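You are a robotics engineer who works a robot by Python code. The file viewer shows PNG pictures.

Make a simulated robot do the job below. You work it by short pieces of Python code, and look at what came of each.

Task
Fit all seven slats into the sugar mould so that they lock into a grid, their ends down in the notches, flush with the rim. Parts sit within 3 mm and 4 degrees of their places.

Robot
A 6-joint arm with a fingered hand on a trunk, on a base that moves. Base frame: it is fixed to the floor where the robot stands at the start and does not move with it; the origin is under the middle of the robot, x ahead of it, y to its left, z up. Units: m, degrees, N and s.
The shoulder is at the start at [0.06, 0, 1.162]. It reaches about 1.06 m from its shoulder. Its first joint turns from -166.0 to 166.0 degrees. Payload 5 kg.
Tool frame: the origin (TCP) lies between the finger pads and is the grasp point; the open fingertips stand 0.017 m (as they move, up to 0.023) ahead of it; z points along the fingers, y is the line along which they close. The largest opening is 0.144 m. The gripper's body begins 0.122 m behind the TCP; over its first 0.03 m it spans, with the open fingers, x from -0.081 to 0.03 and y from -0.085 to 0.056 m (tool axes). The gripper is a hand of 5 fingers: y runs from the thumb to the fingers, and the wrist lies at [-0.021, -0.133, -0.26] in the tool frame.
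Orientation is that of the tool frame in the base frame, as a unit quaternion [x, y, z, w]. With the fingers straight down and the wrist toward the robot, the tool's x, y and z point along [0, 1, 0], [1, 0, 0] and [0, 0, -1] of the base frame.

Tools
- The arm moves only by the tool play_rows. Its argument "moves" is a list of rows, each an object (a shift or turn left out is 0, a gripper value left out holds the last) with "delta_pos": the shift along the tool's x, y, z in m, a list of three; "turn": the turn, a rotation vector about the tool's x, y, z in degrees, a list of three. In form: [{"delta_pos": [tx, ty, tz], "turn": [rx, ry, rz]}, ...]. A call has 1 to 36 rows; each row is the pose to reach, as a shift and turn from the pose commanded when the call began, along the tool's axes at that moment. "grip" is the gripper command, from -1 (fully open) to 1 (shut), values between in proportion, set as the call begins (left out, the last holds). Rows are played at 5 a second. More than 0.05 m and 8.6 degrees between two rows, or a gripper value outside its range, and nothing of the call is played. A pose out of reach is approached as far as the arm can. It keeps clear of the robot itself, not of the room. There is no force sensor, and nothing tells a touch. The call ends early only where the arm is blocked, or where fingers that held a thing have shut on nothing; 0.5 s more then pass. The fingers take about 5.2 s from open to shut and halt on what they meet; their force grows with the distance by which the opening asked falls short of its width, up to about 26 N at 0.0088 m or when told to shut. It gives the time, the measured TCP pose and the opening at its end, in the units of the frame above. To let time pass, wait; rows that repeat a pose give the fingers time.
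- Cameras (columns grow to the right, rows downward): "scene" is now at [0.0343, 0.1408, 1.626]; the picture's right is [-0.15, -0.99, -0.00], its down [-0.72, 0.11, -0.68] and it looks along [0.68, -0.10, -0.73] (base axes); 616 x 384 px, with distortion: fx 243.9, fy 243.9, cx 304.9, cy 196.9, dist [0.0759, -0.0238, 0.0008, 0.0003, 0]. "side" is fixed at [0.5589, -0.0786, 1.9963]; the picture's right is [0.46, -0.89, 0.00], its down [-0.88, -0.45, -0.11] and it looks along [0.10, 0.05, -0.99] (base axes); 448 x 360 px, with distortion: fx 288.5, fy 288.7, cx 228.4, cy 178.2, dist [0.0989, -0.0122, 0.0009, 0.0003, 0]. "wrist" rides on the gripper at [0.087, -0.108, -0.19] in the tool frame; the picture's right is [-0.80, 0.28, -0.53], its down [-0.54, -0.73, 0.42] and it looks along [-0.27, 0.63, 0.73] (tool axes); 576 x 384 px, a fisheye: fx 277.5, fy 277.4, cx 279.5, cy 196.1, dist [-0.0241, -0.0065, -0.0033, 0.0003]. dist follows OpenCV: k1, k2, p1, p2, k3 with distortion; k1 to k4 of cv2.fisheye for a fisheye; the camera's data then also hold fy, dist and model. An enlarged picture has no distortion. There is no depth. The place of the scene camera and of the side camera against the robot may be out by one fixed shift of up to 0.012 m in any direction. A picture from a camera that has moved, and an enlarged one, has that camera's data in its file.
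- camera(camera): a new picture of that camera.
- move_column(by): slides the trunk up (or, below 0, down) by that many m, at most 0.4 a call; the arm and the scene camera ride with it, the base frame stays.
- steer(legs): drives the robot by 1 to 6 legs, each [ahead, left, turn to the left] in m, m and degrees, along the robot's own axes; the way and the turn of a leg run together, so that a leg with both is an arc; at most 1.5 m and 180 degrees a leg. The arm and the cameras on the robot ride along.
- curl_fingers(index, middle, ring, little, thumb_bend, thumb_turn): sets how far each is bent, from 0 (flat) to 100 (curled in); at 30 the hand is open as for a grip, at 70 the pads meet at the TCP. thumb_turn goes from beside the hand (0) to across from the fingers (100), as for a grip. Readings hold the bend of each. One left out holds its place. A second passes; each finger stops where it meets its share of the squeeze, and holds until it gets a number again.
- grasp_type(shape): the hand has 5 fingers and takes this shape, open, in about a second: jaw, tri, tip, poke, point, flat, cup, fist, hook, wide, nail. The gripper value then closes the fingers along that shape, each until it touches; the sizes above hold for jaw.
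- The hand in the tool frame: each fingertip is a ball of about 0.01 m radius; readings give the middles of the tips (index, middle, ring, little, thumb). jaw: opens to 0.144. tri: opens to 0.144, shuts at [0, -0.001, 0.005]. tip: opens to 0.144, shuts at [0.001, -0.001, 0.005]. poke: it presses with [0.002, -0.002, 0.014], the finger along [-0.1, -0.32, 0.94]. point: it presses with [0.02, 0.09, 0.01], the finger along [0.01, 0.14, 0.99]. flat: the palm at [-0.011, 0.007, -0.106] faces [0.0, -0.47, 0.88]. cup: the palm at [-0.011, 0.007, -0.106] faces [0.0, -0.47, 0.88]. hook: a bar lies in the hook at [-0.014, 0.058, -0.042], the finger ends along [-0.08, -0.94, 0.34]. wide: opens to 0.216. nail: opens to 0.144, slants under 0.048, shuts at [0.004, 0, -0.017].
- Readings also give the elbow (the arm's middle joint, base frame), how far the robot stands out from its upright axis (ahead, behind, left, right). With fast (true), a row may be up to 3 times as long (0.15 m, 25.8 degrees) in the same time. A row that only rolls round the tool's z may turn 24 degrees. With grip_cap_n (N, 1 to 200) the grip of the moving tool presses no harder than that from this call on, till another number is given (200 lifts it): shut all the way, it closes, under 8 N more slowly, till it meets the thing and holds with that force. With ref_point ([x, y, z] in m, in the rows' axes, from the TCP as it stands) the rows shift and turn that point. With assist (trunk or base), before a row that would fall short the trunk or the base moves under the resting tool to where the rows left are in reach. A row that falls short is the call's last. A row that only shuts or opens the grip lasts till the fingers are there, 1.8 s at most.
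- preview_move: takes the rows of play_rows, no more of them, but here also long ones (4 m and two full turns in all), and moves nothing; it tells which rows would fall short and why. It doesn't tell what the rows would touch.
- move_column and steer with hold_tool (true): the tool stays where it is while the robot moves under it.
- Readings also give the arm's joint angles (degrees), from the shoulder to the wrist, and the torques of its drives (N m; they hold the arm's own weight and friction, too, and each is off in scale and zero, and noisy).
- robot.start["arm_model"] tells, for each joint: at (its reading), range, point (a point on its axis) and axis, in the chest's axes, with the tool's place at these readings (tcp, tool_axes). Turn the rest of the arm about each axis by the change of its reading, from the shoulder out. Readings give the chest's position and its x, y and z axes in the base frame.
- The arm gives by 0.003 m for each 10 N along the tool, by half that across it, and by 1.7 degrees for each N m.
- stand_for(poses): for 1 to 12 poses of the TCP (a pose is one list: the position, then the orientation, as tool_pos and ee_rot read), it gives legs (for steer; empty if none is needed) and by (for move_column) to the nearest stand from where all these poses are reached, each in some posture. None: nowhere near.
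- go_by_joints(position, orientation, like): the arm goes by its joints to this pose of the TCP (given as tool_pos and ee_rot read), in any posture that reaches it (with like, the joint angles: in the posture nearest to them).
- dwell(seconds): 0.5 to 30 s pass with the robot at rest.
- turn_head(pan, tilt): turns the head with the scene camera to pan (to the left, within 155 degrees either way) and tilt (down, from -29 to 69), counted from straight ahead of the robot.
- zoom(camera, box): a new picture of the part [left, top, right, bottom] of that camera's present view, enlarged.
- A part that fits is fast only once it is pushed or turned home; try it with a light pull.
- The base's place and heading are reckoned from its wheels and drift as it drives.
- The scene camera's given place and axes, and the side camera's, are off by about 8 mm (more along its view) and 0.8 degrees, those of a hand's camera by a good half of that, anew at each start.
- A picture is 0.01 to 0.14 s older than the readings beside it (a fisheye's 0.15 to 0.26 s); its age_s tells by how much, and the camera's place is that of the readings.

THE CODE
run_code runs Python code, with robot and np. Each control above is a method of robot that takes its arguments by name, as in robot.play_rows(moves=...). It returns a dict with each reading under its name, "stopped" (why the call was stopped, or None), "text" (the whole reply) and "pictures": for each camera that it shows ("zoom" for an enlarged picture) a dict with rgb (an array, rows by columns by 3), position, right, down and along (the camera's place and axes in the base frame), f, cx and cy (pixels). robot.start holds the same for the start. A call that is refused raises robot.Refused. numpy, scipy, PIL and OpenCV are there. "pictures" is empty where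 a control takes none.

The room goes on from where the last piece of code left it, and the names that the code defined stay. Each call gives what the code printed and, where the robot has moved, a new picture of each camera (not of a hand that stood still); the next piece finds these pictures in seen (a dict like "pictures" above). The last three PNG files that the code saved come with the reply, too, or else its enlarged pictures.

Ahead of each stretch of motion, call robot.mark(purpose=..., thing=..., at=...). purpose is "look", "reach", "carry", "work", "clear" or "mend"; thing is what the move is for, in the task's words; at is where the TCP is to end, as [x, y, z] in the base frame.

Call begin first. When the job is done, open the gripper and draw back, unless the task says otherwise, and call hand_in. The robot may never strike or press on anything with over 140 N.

Request:
begin()

```text
The code runs in /workdir/runs/start0.
time_s: 0.0
tool_pos: [0.3839, -0.3343, 1.1767]
ee_rot: [0.707, 0.707, 0.0, 0.0]
grip_width: 0.1435
shape: jaw
bend: [30.0, 30.0, 30.0, 30.0, 30.0, 97.0]
fingertips: [[0.0102, 0.0806, 0.0051], [-0.0166, 0.0824, 0.0058], [-0.0393, 0.0832, -0.0007], [-0.0609, 0.0801, -0.0253], [0.0008, -0.0831, 0.0032]]
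joint angles: [61.8, -6.4, 0.0, 113.2, 18.4, 70.4, -96.8]
joint torques: [0.59, -17.32, 0.59, -17.06, 2.36, 0.38, -0.23]
elbow: [0.0568, 0.0006, 1.5171]
trunk travel left (down, up): [-0.571, 0.019]
robot x, y, heading: [0.0034, 0.0005, 0.1]
stands out: [0.492, 0.319, 0.319, 0.424]
chest position: [-0.0001, 0.0001, 1.1618]
chest axes: [[1.0, 0.0, -0.0002], [0.0, 1.0, 0.0004], [0.0002, -0.0004, 1.0]]
head pan, tilt: [-8.7, 46.9]
at 0 s; pictures: scene, wrist, side
```

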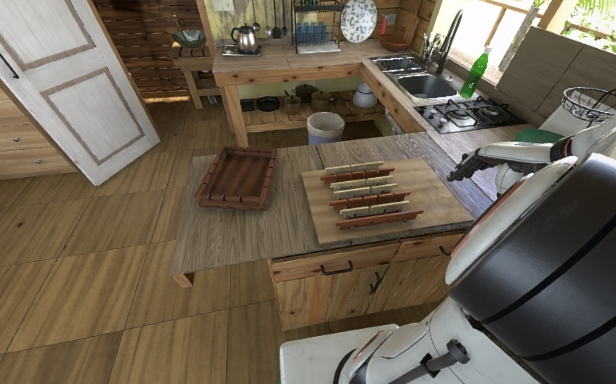

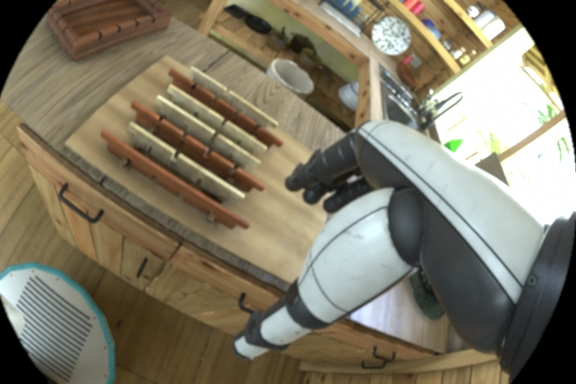

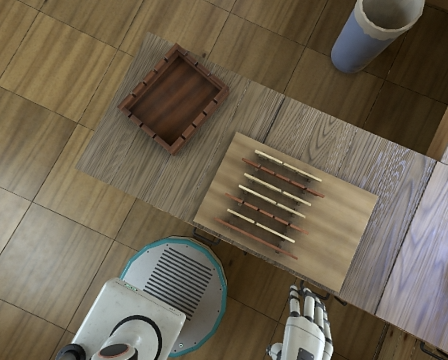

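```python
from PIL import Image
import json
print(robot.start.keys())
print(robot.start['arm_model'])
for k,p in robot.start['pictures'].items():
    print(k,{a:(b if a!='rgb' else b.shape) for a,b in p.items()})
Z={}
def zoom(name,cam,box):
    r=robot.zoom(camera=cam,box=box)
    p=r['pictures']['zoom']
    Z[name]=p
    Image.fromarray(p['rgb']).save(name+'.png')
    print(name,{a:(b if a!='rgb' else b.shape) for a,b in p.items()})
    return p
zoom('sc_m','scene',[185,135,295,220]);
zoom('sc_s','scene',[310,150,435,240]);
zoom('si_m','side',[110,35,240,165]);
```

```text
dict_keys(['stopped', 'text', 'time_s', 'tool_pos', 'ee_rot', 'grip_width', 'shape', 'bend', 'fingertips', 'joint angles', 'joint torques', 'elbow', 'trunk travel left (down, up)', 'robot x, y, heading', 'stands out', 'chest position', 'chest axes', 'head pan, tilt', 'pictures', 'arm_model'])
{'at': [61.82, -6.45, 0.0, 113.18, 18.38, 70.35, -96.82], 'range': [[-164.0, 164.0], [-84.0, 118.0], [0.0, 0.0], [2.0, 147.0], [-164.0, 164.0], [-164.0, 164.0], [-172.0, 172.0]], 'point': [[0.0598, 0.0004, -0.1714], [0.0598, 0.0004, 0.0003], [0.0541, 0.011, 0.1057], [0.0593, 0.0013, 0.3561], [0.124, -0.1194, 0.3559], [0.2502, -0.355, 0.2757], [0.2923, -0.355, 0.2198]], 'axis': [[0.0002, -0.0004, -1.0], [0.8815, 0.4722, 0.0], [0.0, 0.0, 0.0], [0.8815, 0.4722, 0.0], [0.4523, -0.8443, -0.2875], [0.9877, -0.1034, 0.1177], [0.6015, -0.0007, -0.7989]], 'slides': [False, False, False, False, False, False, False], 'tcp': [0.3834, -0.3339, 0.0154], 'tool_axes': [[0.0006, 1.0, -0.0004], [1.0, -0.0006, -0.0004], [-0.0004, -0.0004, -1.0]]}
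scene {'position': array([0.0343, 0.1408, 1.626 ]), 'right': array([-1.510e-01, -9.885e-01, -3.000e-04]), 'down': array([-0.7214,  0.1104, -0.6837]), 'along': array([ 0.6759, -0.103 , -0.7298]), 'f': 243.9, 'cx': 304.9, 'cy': 196.9, 'fy': 243.9, 'dist': array([ 0.0759, -0.0238,  0.0008,  0.0003,  0.    ]), 'model': 'radial', 'age_s': 0.048, 'rgb': (384, 616, 3)}
wrist {'position': array([ 0.275 , -0.2475,  1.3662]), 'right': array([ 0.2857, -0.7968,  0.5325]), 'down': array([-0.7255, -0.5429, -0.423 ]), 'along': array([ 0.6261, -0.2655, -0.7332]), 'f': 277.5, 'cx': 279.5, 'cy': 196.1, 'fy': 277.4, 'dist': array([-0.0241, -0.0065, -0.0033,  0.0003]), 'model': 'fisheye', 'age_s': 0.244, 'rgb': (384, 576, 3)}
side {'position': array([ 0.5589, -0.0786,  1.9963]), 'right': array([ 0.4561, -0.8899,  0.    ]), 'down': array([-0.8842, -0.4531, -0.1138]), 'along': array([ 0.1013,  0.0519, -0.9935]), 'f': 288.5, 'cx': 228.4, 'cy': 178.2, 'fy': 288.7, 'dist': array([ 0.0989, -0.0122,  0.0009,  0.0003,  0.    ]), 'model': 'radial', 'age_s': 0.071, 'rgb': (360, 448, 3)}
sc_m {'position': array([0.0343, 0.1408, 1.626 ]), 'right': array([-1.510e-01, -9.885e-01, -3.000e-04]), 'down': array([-0.7214,  0.1104, -0.6837]), 'along': array([ 0.6759, -0.103 , -0.7298]), 'f': 1108.6, 'cx': 598.6, 'cy': 280.1, 'age_s': 0.048, 'rgb': (385, 616, 3)}
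sc_s {'position': array([0.0343, 0.1408, 1.626 ]), 'right': array([-1.510e-01, -9.885e-01, -3.000e-04]), 'down': array([-0.7214,  0.1104, -0.6837]), 'along': array([ 0.6759, -0.103 , -0.7298]), 'f': 1046.6, 'cx': 23.1, 'cy': 200.6, 'age_s': 0.048, 'rgb': (385, 616, 3)}
si_m {'position': array([ 0.5589, -0.0786,  1.9963]), 'right': array([ 0.4561, -0.8899,  0.    ]), 'down': array([-0.8842, -0.4531, -0.1138]), 'along': array([ 0.1013,  0.0519, -0.9935]), 'f': 813.6, 'cx': 371.9, 'cy': 395.1, 'age_s': 0.071, 'rgb': (358, 448, 3)}
at 0 s; pictures: sc_m.png, sc_s.png, si_m.png
```

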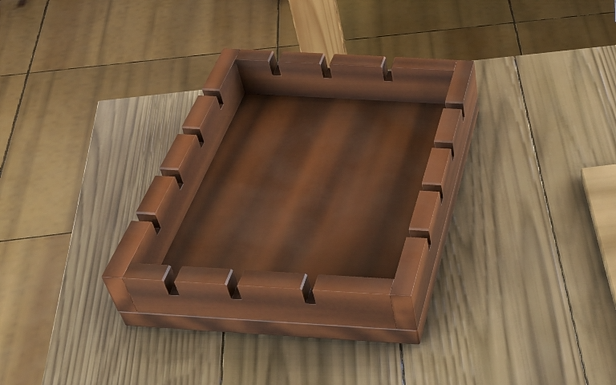

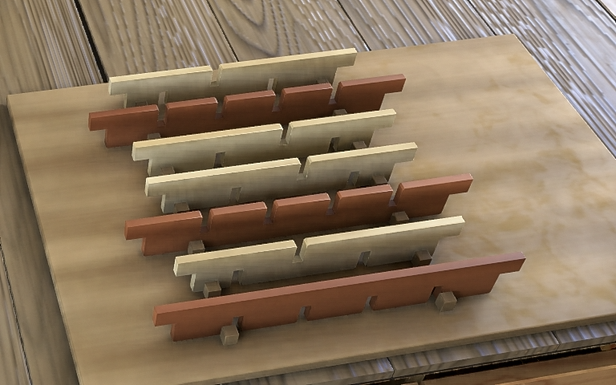

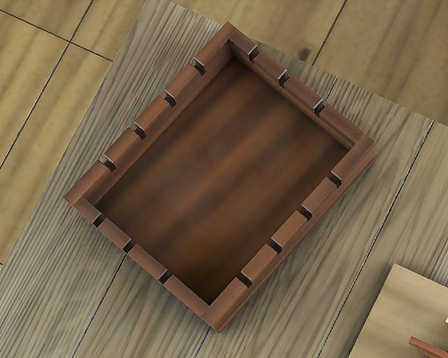

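```python
zoom('si_s','side',[210,140,335,270]);
zoom('sc_s1','scene',[315,155,405,200]);
zoom('sc_s2','scene',[325,185,430,237]);
```

```text
si_s {'position': array([ 0.5589, -0.0786,  1.9963]), 'right': array([ 0.4561, -0.8899,  0.    ]), 'down': array([-0.8842, -0.4531, -0.1138]), 'along': array([ 0.1013,  0.0519, -0.9935]), 'f': 802.6, 'cx': 103.3, 'cy': 105.9, 'age_s': 0.071, 'rgb': (358, 448, 3)}
sc_s1 {'position': array([0.0343, 0.1408, 1.626 ]), 'right': array([-1.510e-01, -9.885e-01, -3.000e-04]), 'down': array([-0.7214,  0.1104, -0.6837]), 'along': array([ 0.6759, -0.103 , -0.7298]), 'f': 1691.1, 'cx': -70.1, 'cy': 326.7, 'age_s': 0.048, 'rgb': (385, 616, 3)}
sc_s2 {'position': array([0.0343, 0.1408, 1.626 ]), 'right': array([-1.510e-01, -9.885e-01, -3.000e-04]), 'down': array([-0.7214,  0.1104, -0.6837]), 'along': array([ 0.6759, -0.103 , -0.7298]), 'f': 1460.9, 'cx': -120.2, 'cy': 108.3, 'age_s': 0.048, 'rgb': (385, 616, 3)}
at 0 s; pictures: si_s.png, sc_s1.png, sc_s2.png
```

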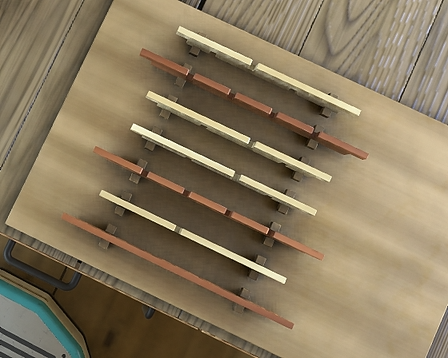

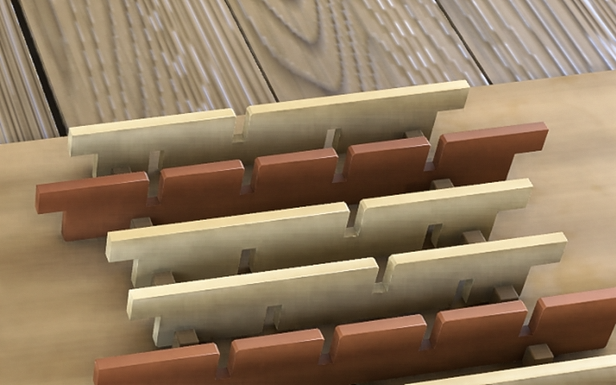

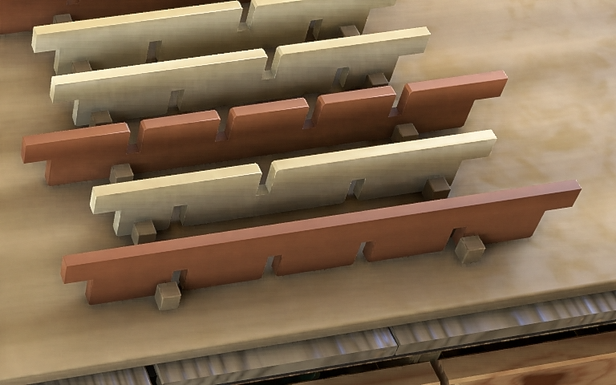

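```python
import cv2
from scipy.spatial.transform import Rotation as Rot
from scipy.optimize import least_squares
np.set_printoptions(precision=4,suppress=True,linewidth=160)
def camR(p):
    R=np.array([p['right'],p['down'],p['along']],float)
    U,S,Vt=np.linalg.svd(R); return U@Vt
def proj(p,X):
    X=np.atleast_2d(np.array(X,float)); Y=(X-p['position'])@camR(p).T
    x=Y[:,0]/Y[:,2]; y=Y[:,1]/Y[:,2]
    m=p.get('model'); fy=p.get('fy',p['f'])
    if m=='radial':
        k1,k2,p1,p2,k3=p['dist']; r2=x*x+y*y; d=1+k1*r2+k2*r2**2+k3*r2**3
        x,y=x*d+2*p1*x*y+p2*(r2+2*x*x), y*d+p1*(r2+2*y*y)+2*p2*x*y
    elif m=='fisheye':
        k=p['dist']; r=np.hypot(Y[:,0],Y[:,1]); th=np.arctan2(r,Y[:,2])
        td=th*(1+k[0]*th**2+k[1]*th**4+k[2]*th**6+k[3]*th**8)
        x=Y[:,0]/r*td; y=Y[:,1]/r*td
    return np.c_[p['f']*x+p['cx'],fy*y+p['cy']]
def ray(p,uv):
    uv=np.atleast_2d(np.array(uv,float))
    assert p.get('model') is None
    d=np.c_[(uv[:,0]-p['cx'])/p['f'],(uv[:,1]-p['cy'])/p['f'],np.ones(len(uv))]@camR(p)
    return d/np.linalg.norm(d,axis=1)[:,None]
def onz(p,uv,z):
    d=ray(p,uv); t=(z-p['position'][2])/d[:,2]
    return p['position']+d*t[:,None]
def tri(obs):
    A=np.zeros((3,3));b=np.zeros(3)
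    for p,uv in obs:
        d=ray(p,uv)[0]; M=np.eye(3)-np.outer(d,d); A+=M; b+=M@p['position']
    X=np.linalg.solve(A,b)
    return X,[np.linalg.norm(np.cross(X-p['position'],ray(p,uv)[0])) for p,uv in obs]
for a,b in [((102,277),(64,197)),((412,296),(214,328)),((475,60),(373,140)),((224,48),(227,21))]:
    print(tri([(Z['sc_m'],a),(Z['si_m'],b)]))
for a,b in [((153,310),(63,215)),((525,256),(293,326)),((108,79),(178,30)),((356,50),(361,111))]:
    print(tri([(Z['sc_s'],a),(Z['si_s'],b)]))
zoom('w1','wrist',[90,60,290,235]);
zoom('w2','wrist',[40,0,180,70]);
```

```text
(array([0.7123, 0.4515, 0.9654]), [np.float64(0.0022835318485350674), np.float64(0.0022835318485352543)])
(array([0.6489, 0.197 , 0.9674]), [np.float64(0.0016899792117526706), np.float64(0.0016899792117526585)])
(array([0.9665, 0.1267, 0.9646]), [np.float64(0.002401983519568411), np.float64(0.0024019835195685474)])
(array([1.0258, 0.3777, 0.9648]), [np.float64(0.002411497595044782), np.float64(0.002411497595044827)])
(array([ 0.517 , -0.04  ,  0.9596]), [np.float64(0.002875528716450772), np.float64(0.0028755287164507386)])
(array([ 0.527 , -0.3621,  0.9567]), [np.float64(0.003755710708501323), np.float64(0.003755710708501177)])
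(array([ 0.8   , -0.0631,  0.9586]), [np.float64(0.003042672424154851), np.float64(0.003042672424155003)])
(array([ 0.8144, -0.3246,  0.9519]), [np.float64(0.0029154555658091864), np.float64(0.0029154555658094344)])
w1 {'position': array([ 0.275 , -0.2475,  1.3662]), 'right': array([ 0.2857, -0.7968,  0.5325]), 'down': array([-0.7255, -0.5429, -0.423 ]), 'along': array([ 0.6261, -0.2655, -0.7332]), 'f': 584.4, 'cx': 551.6, 'cy': 435.8, 'age_s': 0.244, 'rgb': (576, 576, 3)}
w2 {'position': array([ 0.275 , -0.2475,  1.3662]), 'right': array([ 0.2857, -0.7968,  0.5325]), 'down': array([-0.7255, -0.5429, -0.423 ]), 'along': array([ 0.6261, -0.2655, -0.7332]), 'f': 332.0, 'cx': 711.7, 'cy': 711.7, 'age_s': 0.244, 'rgb': (576, 576, 3)}
at 0 s; pictures: w1.png, w2.png
```

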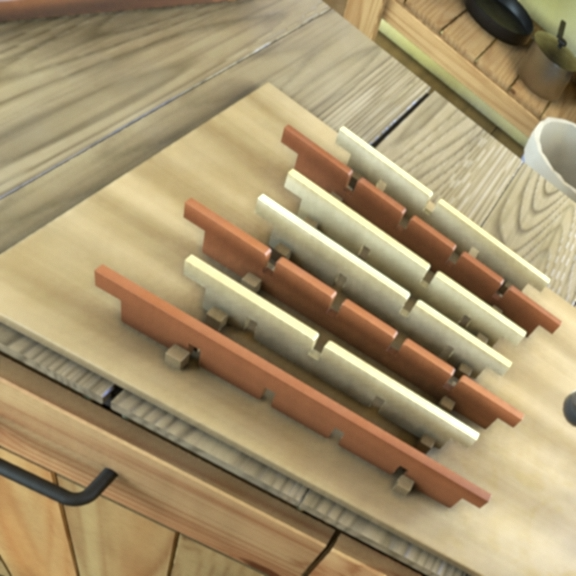

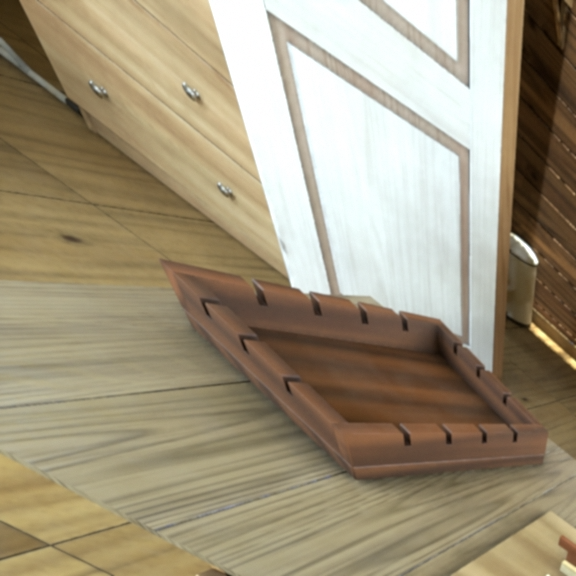

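```python
import time,pickle
def mosaic(cam,box,scale=6.0,base=None,name=None,aim=True):
    """stitch zooms to one virtual pinhole picture"""
    if base is None: base=robot.camera(camera=cam)['pictures'][cam]
    H,W=base['rgb'].shape[:2]
    tw,th={'scene':(90,56),'side':(68,54),'wrist':(84,84)}[cam]
    tw*=6/scale; th*=6/scale
    l,t,r,b=box; l=max(l,0);t=max(t,0);r=min(r,W);b=min(b,H)
    nx=int(np.ceil((r-l)/(tw*0.92))); ny=int(np.ceil((b-t)/(th*0.92)))
    tiles=[]
    for i in range(nx):
        for j in range(ny):
            cx=l+(i+.5)*(r-l)/nx; cy=t+(j+.5)*(b-t)/ny
            bx=[int(max(0,cx-tw/2)),int(max(0,cy-th/2)),int(min(W,cx+tw/2)),int(min(H,cy+th/2))]
            try: tiles.append(robot.zoom(camera=cam,box=bx)['pictures']['zoom'])
            except robot.Refused as e: print('refused',bx,e)
    def rayb(uv):
        uv=np.array(uv,float).reshape(-1,1,2); K=np.array([[base['f'],0,base['cx']],[0,base['fy'],base['cy']],[0,0,1]])
        n=(cv2.fisheye.undistortPoints(uv,K,np.array(base['dist'],float)) if base['model']=='fisheye' else cv2.undistortPoints(uv,K,np.array(base['dist'],float))).reshape(-1,2)
        d=np.c_[n,np.ones(len(n))]@camR(base); return d/np.linalg.norm(d,axis=1)[:,None]
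    al=rayb([(l+r)/2,(t+b)/2])[0]; ri=camR(base)[0]; ri=ri-al*(ri@al); ri/=np.linalg.norm(ri); dn=np.cross(al,ri)
    Rv=np.array([ri,dn,al]); f=base['f']*scale
    c=rayb([[l,t],[r,t],[l,b],[r,b],[(l+r)/2,t],[(l+r)/2,b],[l,(t+b)/2],[r,(t+b)/2]])@Rv.T; c=c[:,:2]/c[:,2:]*f
    mn=np.floor(c.min(0)); mx=np.ceil(c.max(0)); w,h=(mx-mn).astype(int)
    Kv=np.array([[f,0,-mn[0]],[0,f,-mn[1]],[0,0,1]])
    acc=np.zeros((h,w,3),np.float32); wt=np.zeros((h,w),np.float32)
    for p in tiles:
        K=np.array([[p['f'],0,p['cx']],[0,p['f'],p['cy']],[0,0,1]])
        Hm=Kv@Rv@camR(p).T@np.linalg.inv(K)
        hh,ww=p['rgb'].shape[:2]
        m=np.minimum.outer(np.minimum(np.arange(hh),np.arange(hh)[::-1]),np.minimum(np.arange(ww),np.arange(ww)[::-1])).astype(np.float32)
        m=np.clip(m-2,0,30)
        mw=cv2.warpPerspective(m,Hm,(w,h)); im=cv2.warpPerspective(p['rgb'].astype(np.float32),Hm,(w,h),flags=cv2.INTER_CUBIC)
        acc+=im*mw[...,None]; wt+=mw
    rgb=np.clip(acc/np.maximum(wt,1e-6)[...,None],0,255).astype(np.uint8)
    q=dict(rgb=rgb,position=np.array(tiles[0]['position']),right=ri,down=dn,along=al,f=f,cx=-mn[0],cy=-mn[1],cam=cam,baseR=camR(base))
    if name: Z[name]=q; Image.fromarray(rgb).save(name+'.png')
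    return q
t0=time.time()
mosaic('scene',[188,140,284,218],name='A_sc_m'); 
mosaic('side',[112,38,236,162],name='A_si_m');
mosaic('scene',[312,155,430,235],name='A_sc_s');
print(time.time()-t0, robot.camera(camera='side')['time_s'], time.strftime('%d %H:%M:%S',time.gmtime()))
```

```text
Traceback (most recent call last):
  File "code4", line 44, in <module>
    print(time.time()-t0, robot.camera(camera='side')['time_s'], time.strftime('%d %H:%M:%S',time.gmtime()))
                          ~~~~~~~~~~~~~~~~~~~~~~~~~~~^^^^^^^^^^
KeyError: 'time_s'
at 0 s; pictures: A_sc_m.png, A_si_m.png, A_sc_s.png
```

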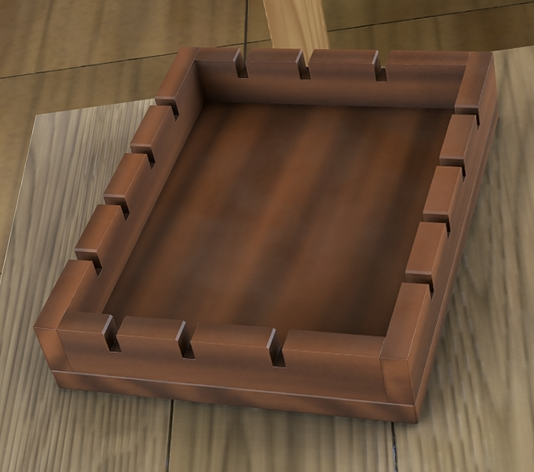

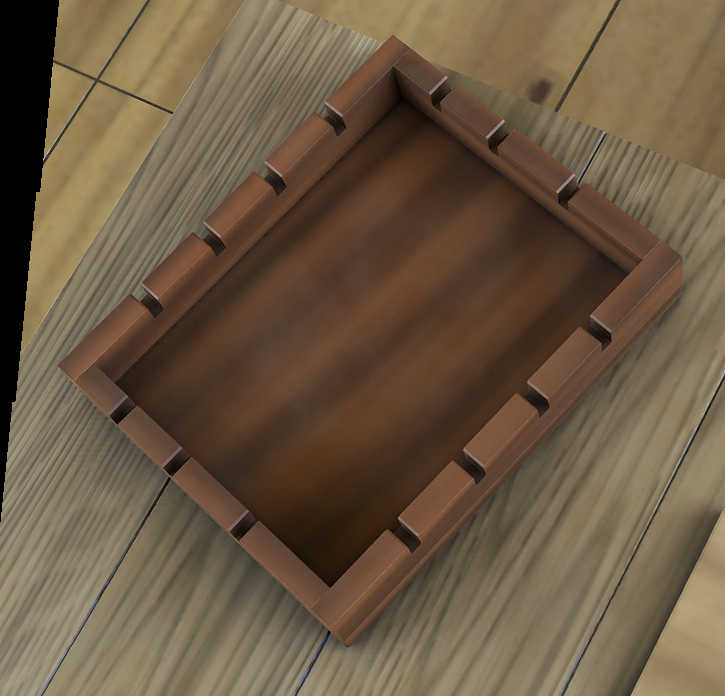

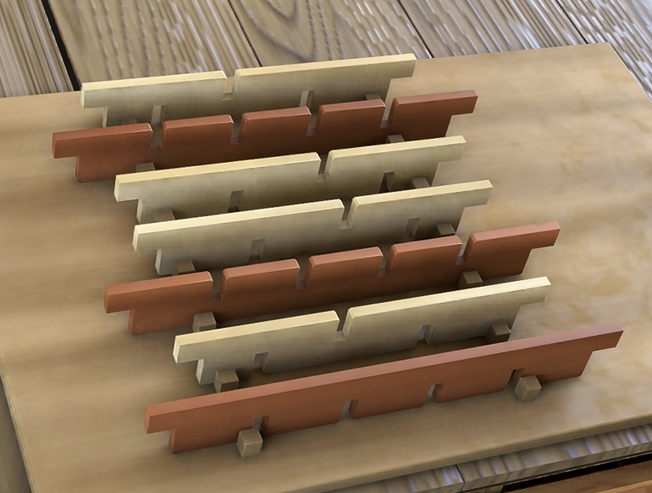

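```python
print(time.time()-t0)
t0=time.time()
mosaic('side',[210,142,333,268],name='A_si_s');
mosaic('wrist',[92,60,290,235],scale=4,name='A_w_s');
mosaic('wrist',[42,0,178,66],scale=5,name='A_w_m');
print(time.time()-t0)
```

```text
19.419774770736694
17.5861234664917
at 0 s; pictures: A_si_s.png, A_w_s.png, A_w_m.png
```

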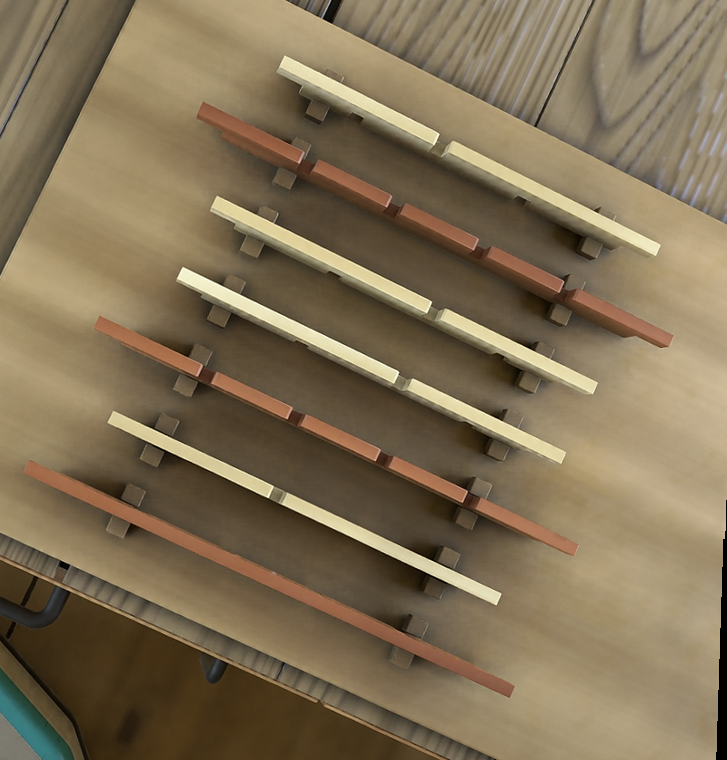

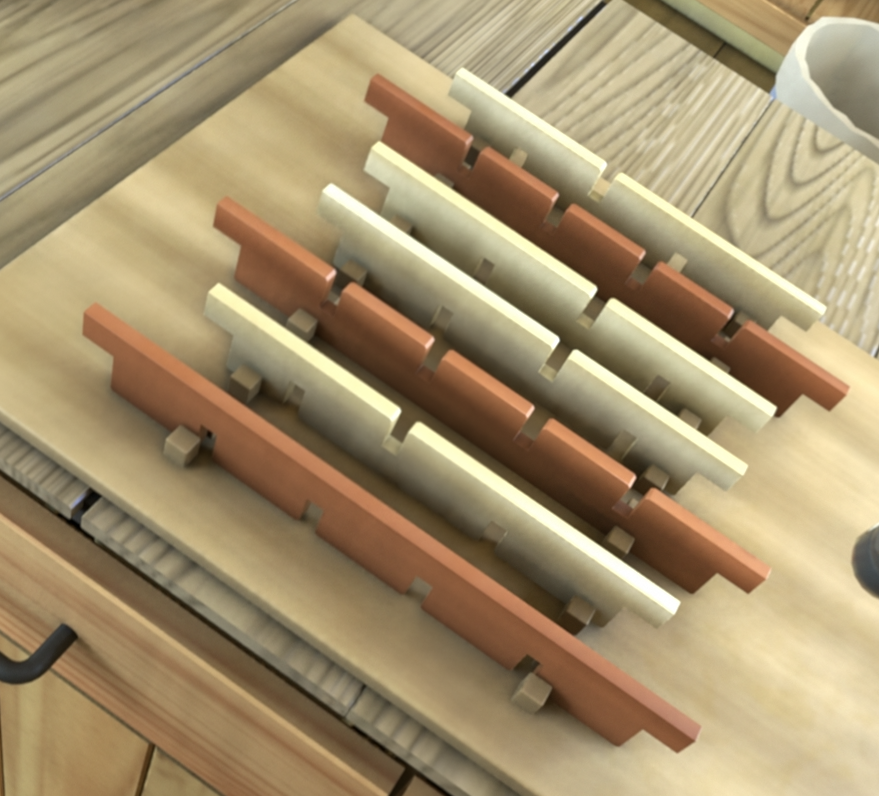

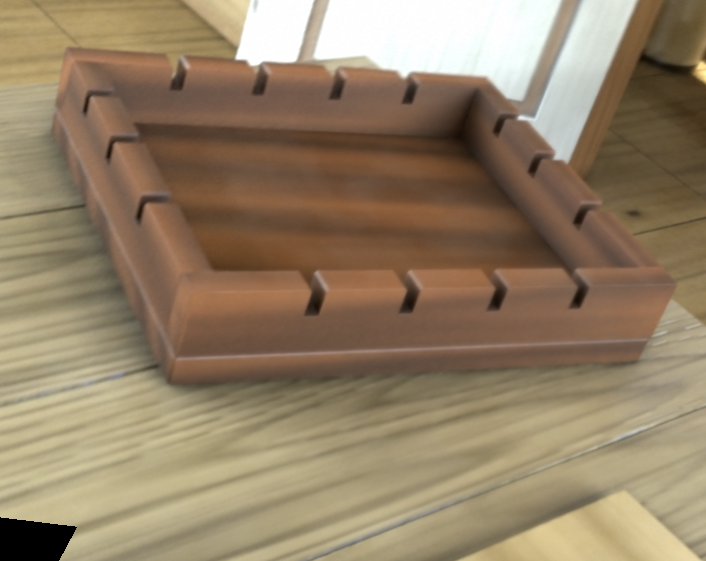

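```python
def corr(p,e):
    """camera with error e=(rotvec deg in native cam axes, shift m in native cam axes)"""
    B=p.get('baseR'); 
    if B is None: B=camR(p)
    dR=Rot.from_rotvec(B.T@np.radians(e[:3])).as_matrix()
    R=camR(p)@dR.T
    q=dict(p); q['right'],q['down'],q['along']=R; q['position']=np.array(p['position'])+B.T@np.array(e[3:6]); return q
def Rz(a): a=np.radians(a); return np.array([[np.cos(a),-np.sin(a),0],[np.sin(a),np.cos(a),0],[0,0,1]])
mo={(-1,1):[(33,326),(58,366),(66,49)],(-1,-1):[(406,360),(338,638),(191,276)],(1,-1):[(494,53),(682,259),(676,283)],(1,1):[(180,47),(393,35),(485,77)]}
# slat top-face end centres (left,right), order near->far : scene, side, wrist
sl=[ [[(146,410),(28,465),(90,308)],[(621,327),(512,690),(696,734)]],
     [[(174,340),(111,416),(213,289)],[(549,280),(499,599),(676,602)]],
     [[(104,289),(99,322),(222,202)],[(558,225),(577,548),(767,571)]],
     [[(133,229),(181,272),(326,188)],[(491,183),(564,456),(744,467)]],
     [[(115,178),(215,201),(375,146)],[(464,139),(595,386),(773,409)]],
     [[(52,135),(202,106),(374,78)],[(476,93),(671,340),(846,388)]],
     [[(81,86),(282,60),(459,72)],[(415,57),(659,247),(823,308)]]]
isred=[1,0,1,0,0,1,0]
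def unpack(x):
    return x[0:6],x[6:12],x[12:18],x[18:22],x[22],x[23],x[24],x[25:46].reshape(7,3),x[46],x[47]
def res(x):
    es,ei,ew,m,L,W,zs,S,Lr,Ll=unpack(x); r=[]
    cm=[corr(Z['A_sc_m'],es),corr(Z['A_si_m'],ei),corr(Z['A_w_m'],ew)]
    cs=[corr(Z['A_sc_s'],es),corr(Z['A_si_s'],ei),corr(Z['A_w_s'],ew)]
    for (a,b),o in mo.items():
        X=m[:3]+Rz(m[3])@[a*L/2,b*W/2,0]
        for c,uv in zip(cm,o): r+=list((proj(c,X)[0]-uv)/1.5)
    for i in range(7):
        for s,o in zip((1,-1),sl[i]):
            X=np.r_[S[i,:2],zs]+Rz(S[i,2])@[s*(Lr if isred[i] else Ll)/2,0,0]
            for c,uv in zip(cs,o): r+=list((proj(c,X)[0]-uv)/1.5)
    r+=list(es[:3]/0.5)+list(es[3:]/0.008)+list(ei[:3]/0.5)+list(ei[3:]/0.008)+list(ew[:3]/0.3)+list(ew[3:]/0.003)
    return np.array(r)
x0=np.r_[np.zeros(18),0.838,0.288,0.965,-13,0.322,0.26,0.957,np.array([[0.522+0.0475*i,-0.2,92] for i in range(7)]).ravel(),0.322,0.26]
s=least_squares(res,x0,x_scale='jac'); print(np.sqrt(np.mean(s.fun**2)))
for a in unpack(s.x): print(a)
BA0=unpack(s.x)
```

```text
1.1064822753303367
[ 0.3446 -0.253   0.3246  0.0061 -0.0008 -0.0031]
[-0.3681 -0.1515  0.0956  0.0026 -0.0117  0.0067]
[ 0.511  -0.0905  0.3942 -0.0005  0.0007 -0.0012]
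[  0.8365   0.2841   0.9784 -13.7012]
0.31761988422089954
0.2563157599255436
0.9622246271306801
[[ 0.5253 -0.2    91.3178]
 [ 0.5729 -0.1985 91.6664]
 [ 0.6198 -0.1976 91.5417]
 [ 0.6672 -0.196  91.5835]
 [ 0.7142 -0.1947 91.5488]
 [ 0.7612 -0.1933 91.3956]
 [ 0.8087 -0.1921 91.6722]]
0.3181877944523054
0.2564095790751244
at 0 s; pictures: none, as the robot has not moved
```

```python
from PIL import ImageDraw
E={'scene':BA0[0].copy(),'side':BA0[1].copy(),'wrist':BA0[2].copy()}
def C(n):
    p=Z[n] if isinstance(n,str) else n
    return corr(p,E[p['cam']])
def rect(p,O,ax,ay,xr,yr,s=4,tick=10):
    xs=np.arange(xr[0]*s,xr[1]*s)/s; ys=np.arange(yr[0]*s,yr[1]*s)/s
    gx,gy=np.meshgrid(xs,ys)
    X=np.array(O)+gx.reshape(-1,1)*1e-3*np.array(ax)+gy.reshape(-1,1)*1e-3*np.array(ay)
    uv=proj(p,X).astype(np.float32)
    im=cv2.remap(p['rgb'],uv[:,0].reshape(gx.shape),uv[:,1].reshape(gx.shape),cv2.INTER_CUBIC)
    im=Image.fromarray(im); d=ImageDraw.Draw(im)
    for x in range(int(np.ceil(xr[0]/tick))*tick,int(xr[1]),tick):
        u=(x-xr[0])*s; d.line([u,0,u,6],fill='cyan'); d.line([u,im.size[1]-6,u,im.size[1]],fill='cyan'); d.text((u-6,7),str(x),fill='white')
    for y in range(int(np.ceil(yr[0]/tick))*tick,int(yr[1]),tick):
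        v=(y-yr[0])*s; d.line([0,v,6,v],fill='cyan'); d.line([im.size[0]-6,v,im.size[0],v],fill='cyan'); d.text((8,v-5),str(y),fill='white')
    return np.array(im)
S0=BA0[7]; zs=BA0[6]
ims=[]
for i,n in [(0,'A_w_s'),(0,'A_sc_s'),(1,'A_w_s'),(2,'A_w_s')]:
    R=Rz(S0[i,2]); O=np.r_[S0[i,:2],zs]+R@[0,0.004,0]
    ims.append(rect(C(n),O,-R[:,0],[0,0,-1],(-175,175),(-20,55)))
Image.fromarray(np.vstack(ims)).save('r1.png')
m=BA0[3]; R=Rz(m[3])
Image.fromarray(rect(C('A_si_m'),m[:3],R[:,0],-R[:,1],(-175,175),(-145,145))).save('r2.png')
ims=[rect(C('A_w_m'),m[:3]-R[:,1]*BA0[5]/2,R[:,0],[0,0,-1],(-175,175),(-20,75)),rect(C('A_sc_m'),m[:3]-R[:,0]*BA0[4]/2,-R[:,1],[0,0,-1],(-175,175),(-20,75))]
Image.fromarray(np.vstack(ims)).save('r3.png')
```

```text
at 0 s; pictures: r1.png, r2.png, r3.png
```

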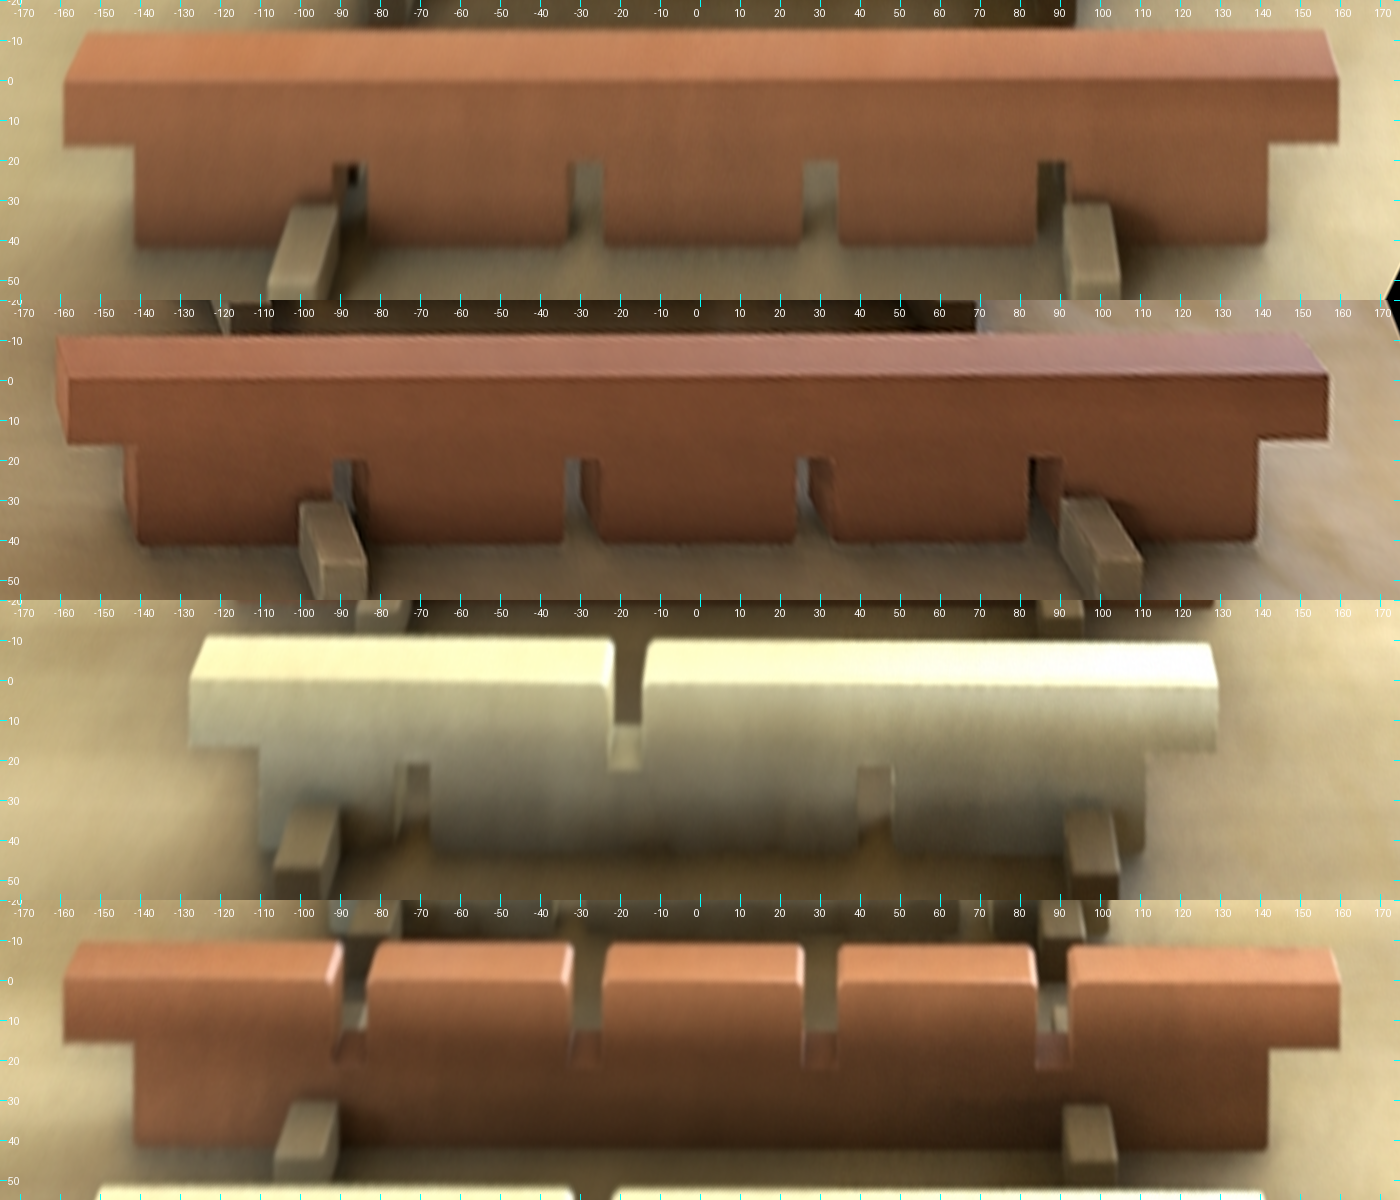

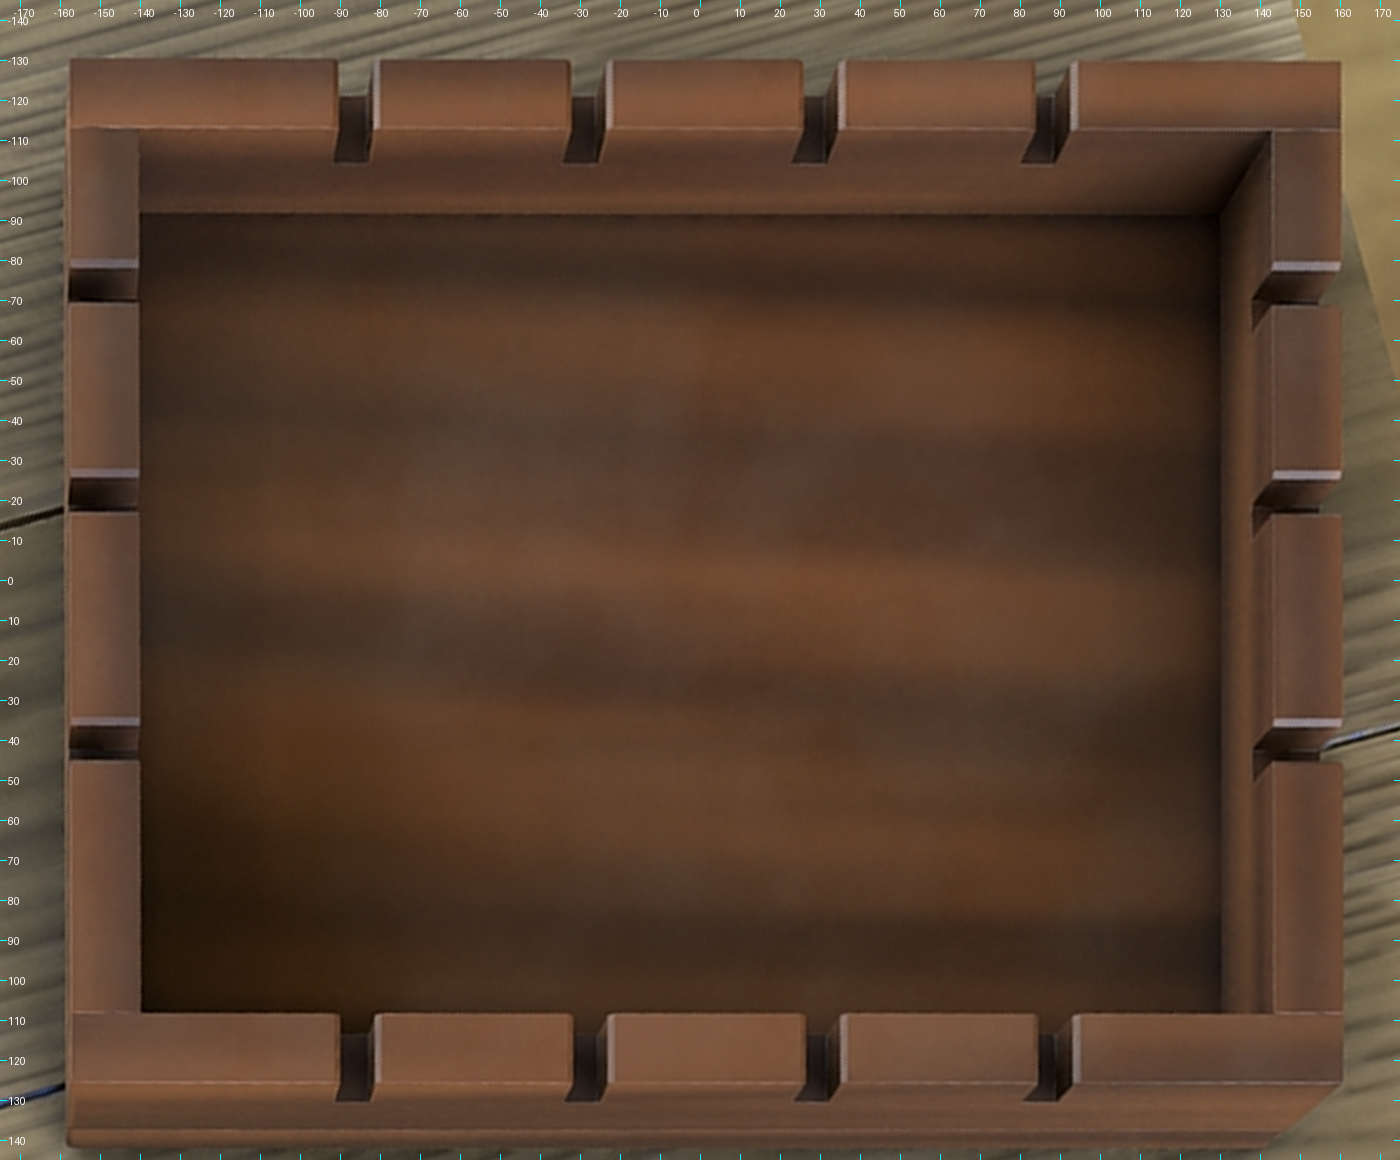

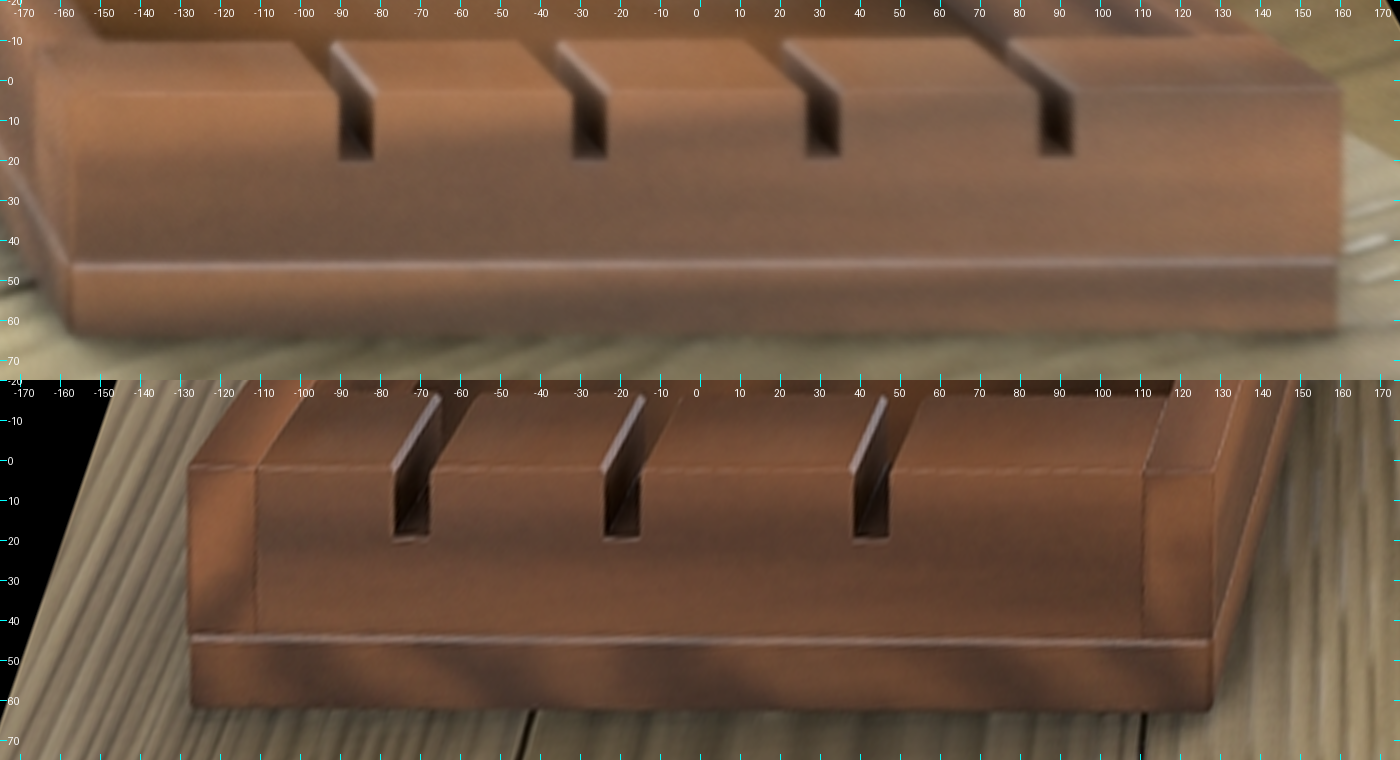

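```python
AM=robot.start['arm_model']
q_at=np.array(AM['at']); Jp=np.array(AM['point']); Ja=np.array(AM['axis']); Jr=np.array(AM['range'])
JI=[0,1,3,4,5,6]
T0=np.eye(4); U,_,Vt=np.linalg.svd(np.array(AM['tool_axes']).T); T0[:3,:3]=U@Vt; T0[:3,3]=AM['tcp']
def fk(q,pts=False):
    T=np.eye(4); P=[]
    for i in JI:
        P.append(T[:3,:3]@Jp[i]+T[:3,3])
        R=Rot.from_rotvec(Ja[i]/np.linalg.norm(Ja[i])*np.radians(q[i]-q_at[i])).as_matrix()
        A=np.eye(4);A[:3,:3]=R;A[:3,3]=Jp[i]-R@Jp[i]; T=T@A
    return (T@T0,np.array(P)) if pts else T@T0
Rdown=np.array([[0,1,0],[1,0,0],[0,0,-1.]])
def Rt(psi): return Rz(psi)@Rdown
def ik(p,R,q0,chest):
    cp=np.array(chest[:3]); cR=Rz(chest[3]); pl=cR.T@(np.array(p)-cp); Rl=cR.T@R
    def f(x):
        q=np.zeros(7);q[JI]=x;T=fk(q)
        return np.r_[(T[:3,3]-pl)*1000,Rot.from_matrix(T[:3,:3]@Rl.T).as_rotvec()*300]
    s=least_squares(f,np.array(q0)[JI],method='lm'); q=np.zeros(7);q[JI]=s.x
    return q,np.linalg.norm(s.fun)
def track(way,q0,chest,n=12,show=True):
    q=np.array(q0); out=[]
    for a,b in zip(way[:-1],way[1:]):
        mx=0; qs=[]
        for t in np.linspace(0,1,n)[1:]:
            w=np.array(a)*(1-t)+np.array(b)*t
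            q,e=ik(w[:3],Rt(w[3]),q,chest); mx=max(mx,e); qs.append(q)
        if show: print(np.round(b,3),np.round(q,0),'err %.1f'%mx,'min|j5| %.0f'%np.abs(np.array(qs)[:,5]).min())
    return q
ch=[0.10,0.06,1.162,0]
def mp(u,v,z): return list(m[:3]+Rz(m[3])@[u,v,z])
way=[[0.484,-0.274,1.177,0],[0.62,-0.198,0.957,1.5],[0.62,-0.198,1.05,1.5],mp(0,.072,.06)+[76.3],mp(0,.072,0)+[76.3],[0.761,-0.193,0.957,1.5],mp(0,-.043,0)+[76.3],[0.809,-0.192,0.957,1.5],mp(.088,0,0)+[-13.7],[0.714,-0.195,1.05,-178.5],[0.714,-0.195,0.957,-178.5],mp(-.088,0,0)+[-13.7],[0.714,-0.195,1.05,181.5],[0.525,-0.2,0.957,1.5]]
track(way,q_at,ch);
zoom('e1','side',[70,150,330,330]); zoom('e2','scene',[160,220,480,345]);
```

```text
[ 0.62  -0.198  0.957  1.5  ] [  41.   15.    0.  123.   55.   31. -104.] err 0.0 min|j5| 31
[ 0.62  -0.198  1.05   1.5  ] [ 41.   6.   0. 119.  35.  41. -86.] err 0.0 min|j5| 32
[ 0.854  0.354  1.038 76.3  ] [-13.  49.   0.  55.  17.  74. -98.] err 0.0 min|j5| 41
[ 0.854  0.354  0.978 76.3  ] [ -13.   52.    0.   59.   21.   67. -100.] err 0.0 min|j5| 67
[ 0.761 -0.193  0.957  1.5  ] [ 31.  29.   0. 101.  41.  29. -80.] err 0.0 min|j5| 29
[ 0.826  0.242  0.978 76.3  ] [  -4.   44.    0.   73.   24.   68. -112.] err 0.0 min|j5| 32
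[ 0.809 -0.192  0.957  1.5  ] [ 28.  35.   0.  92.  34.  31. -71.] err 0.0 min|j5| 31
[  0.922   0.263   0.978 -13.7  ] [-19.  45.   0.  71. -44.  42.  44.] err 0.0 min|j5| 18
[   0.714   -0.195    1.05  -178.5  ] [ 19.  55.   0.  43. -82. 157.  90.] err 0.0 min|j5| 50
[   0.714   -0.195    0.957 -178.5  ] [ 19.  59.   0.  50. -63. 135. 110.] err 0.0 min|j5| 135
[  0.751   0.305   0.978 -13.7  ] [-29.  24.   0. 105. -60.  37.  73.] err 0.0 min|j5| 37
[  0.714  -0.195   1.05  181.5  ] [  19.   55.    0.   43.  -82.  157. -270.] err 0.0 min|j5| 17
[ 0.525 -0.2    0.957  1.5  ] [  51.    6.    0.  134.   56.   37. -117.] err 0.0 min|j5| 37
e1 {'position': array([ 0.5589, -0.0786,  1.9963]), 'right': array([ 0.4561, -0.8899,  0.    ]), 'down': array([-0.8842, -0.4531, -0.1138]), 'along': array([ 0.1013,  0.0519, -0.9935]), 'f': 507.8, 'cx': 271.3, 'cy': 73.9, 'age_s': 0.071, 'rgb': (358, 448, 3)}
e2 {'position': array([0.0343, 0.1408, 1.626 ]), 'right': array([-0.151 , -0.9885, -0.0003]), 'down': array([-0.7214,  0.1104, -0.6837]), 'along': array([ 0.6759, -0.103 , -0.7298]), 'f': 482.6, 'cx': 280.2, 'cy': 27.5, 'age_s': 0.048, 'rgb': (385, 616, 3)}
at 0 s; pictures: e1.png, e2.png
```

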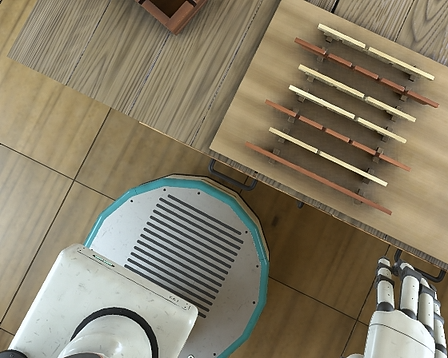

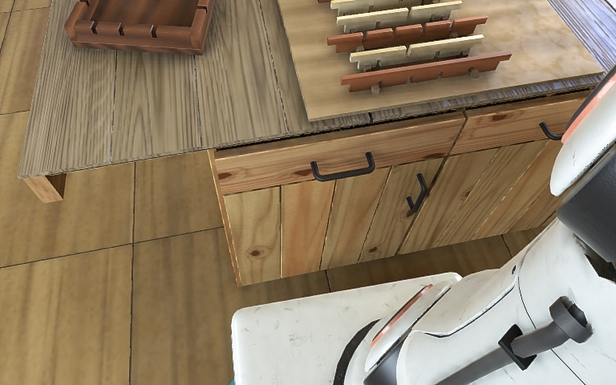

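```python
Z['e1']['cam']='side';Z['e2']['cam']='scene'
print('edge',onz(C('e1'),[(10,67),(140,123),(212,158),(385,243)],0.915))
print('edge',onz(C('e2'),[(17,175),(300,133),(580,85)],0.915))
print('handle',tri([(C('e1'),(210,171)),(C('e2'),(316,179))]),tri([(C('e1'),(250,190)),(C('e2'),(373,170))]))
print('cab bottom',onz(C('e2'),[(238,287),(400,256)],0.1),onz(C('e2'),[(238,287),(400,256)],0.0))
print('base front',onz(C('e1'),[(205,178),(250,205),(165,175)],0.15),onz(C('e1'),[(205,180),(250,210),(165,177)],0.3))
print('white box',tri([(C('e1'),(67,243)),(C('e2'),(234,310))]),tri([(C('e1'),(199,307)),(C('e2'),(460,272))]))
def quat(R): return list(Rot.from_matrix(R).as_quat())
poses=[[0.714,-0.195,0.957]+quat(Rt(-178.5)),[0.714,-0.195,1.04]+quat(Rt(-178.5)),mp(0,.072,.06)+quat(Rt(76.3)),mp(.088,0,.06)+quat(Rt(-13.7)),[0.525,-0.2,0.957]+quat(Rt(1.5))]
print(robot.stand_for(poses=poses)['text'])
```

```text
edge [[ 0.4326  0.4845  0.915 ]
 [ 0.4544  0.1797  0.915 ]
 [ 0.459   0.0103  0.915 ]
 [ 0.4681 -0.387   0.915 ]]
edge [[ 0.4492  0.4988  0.915 ]
 [ 0.4538  0.0416  0.915 ]
 [ 0.4722 -0.4798  0.915 ]]
handle (array([0.4202, 0.0125, 0.8036]), [np.float64(0.0032296297705680286), np.float64(0.0032296297705680043)]) (array([ 0.4228, -0.0921,  0.8022]), [np.float64(0.0002888799879621966), np.float64(0.00028887998796214945)])
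cab bottom [[ 0.4632  0.2037  0.1   ]
 [ 0.473  -0.286   0.1   ]] [[ 0.4914  0.2081  0.    ]
 [ 0.5019 -0.3135  0.    ]]
base front [[ 0.3056  0.0606  0.15  ]
 [ 0.2949 -0.1257  0.15  ]
 [ 0.2498  0.1928  0.15  ]] [[ 0.3215  0.0465  0.3   ]
 [ 0.3032 -0.1289  0.3   ]
 [ 0.2703  0.1679  0.3   ]]
white box (array([0.1925, 0.1755, 0.9784]), [np.float64(0.004392309152925627), np.float64(0.0043923091529257715)]) (array([ 0.1962, -0.1104,  0.9648]), [np.float64(0.007346003975320934), np.float64(0.007346003975320841)])
legs: None
by: None
at 0 s; pictures: scene, wrist, side
```

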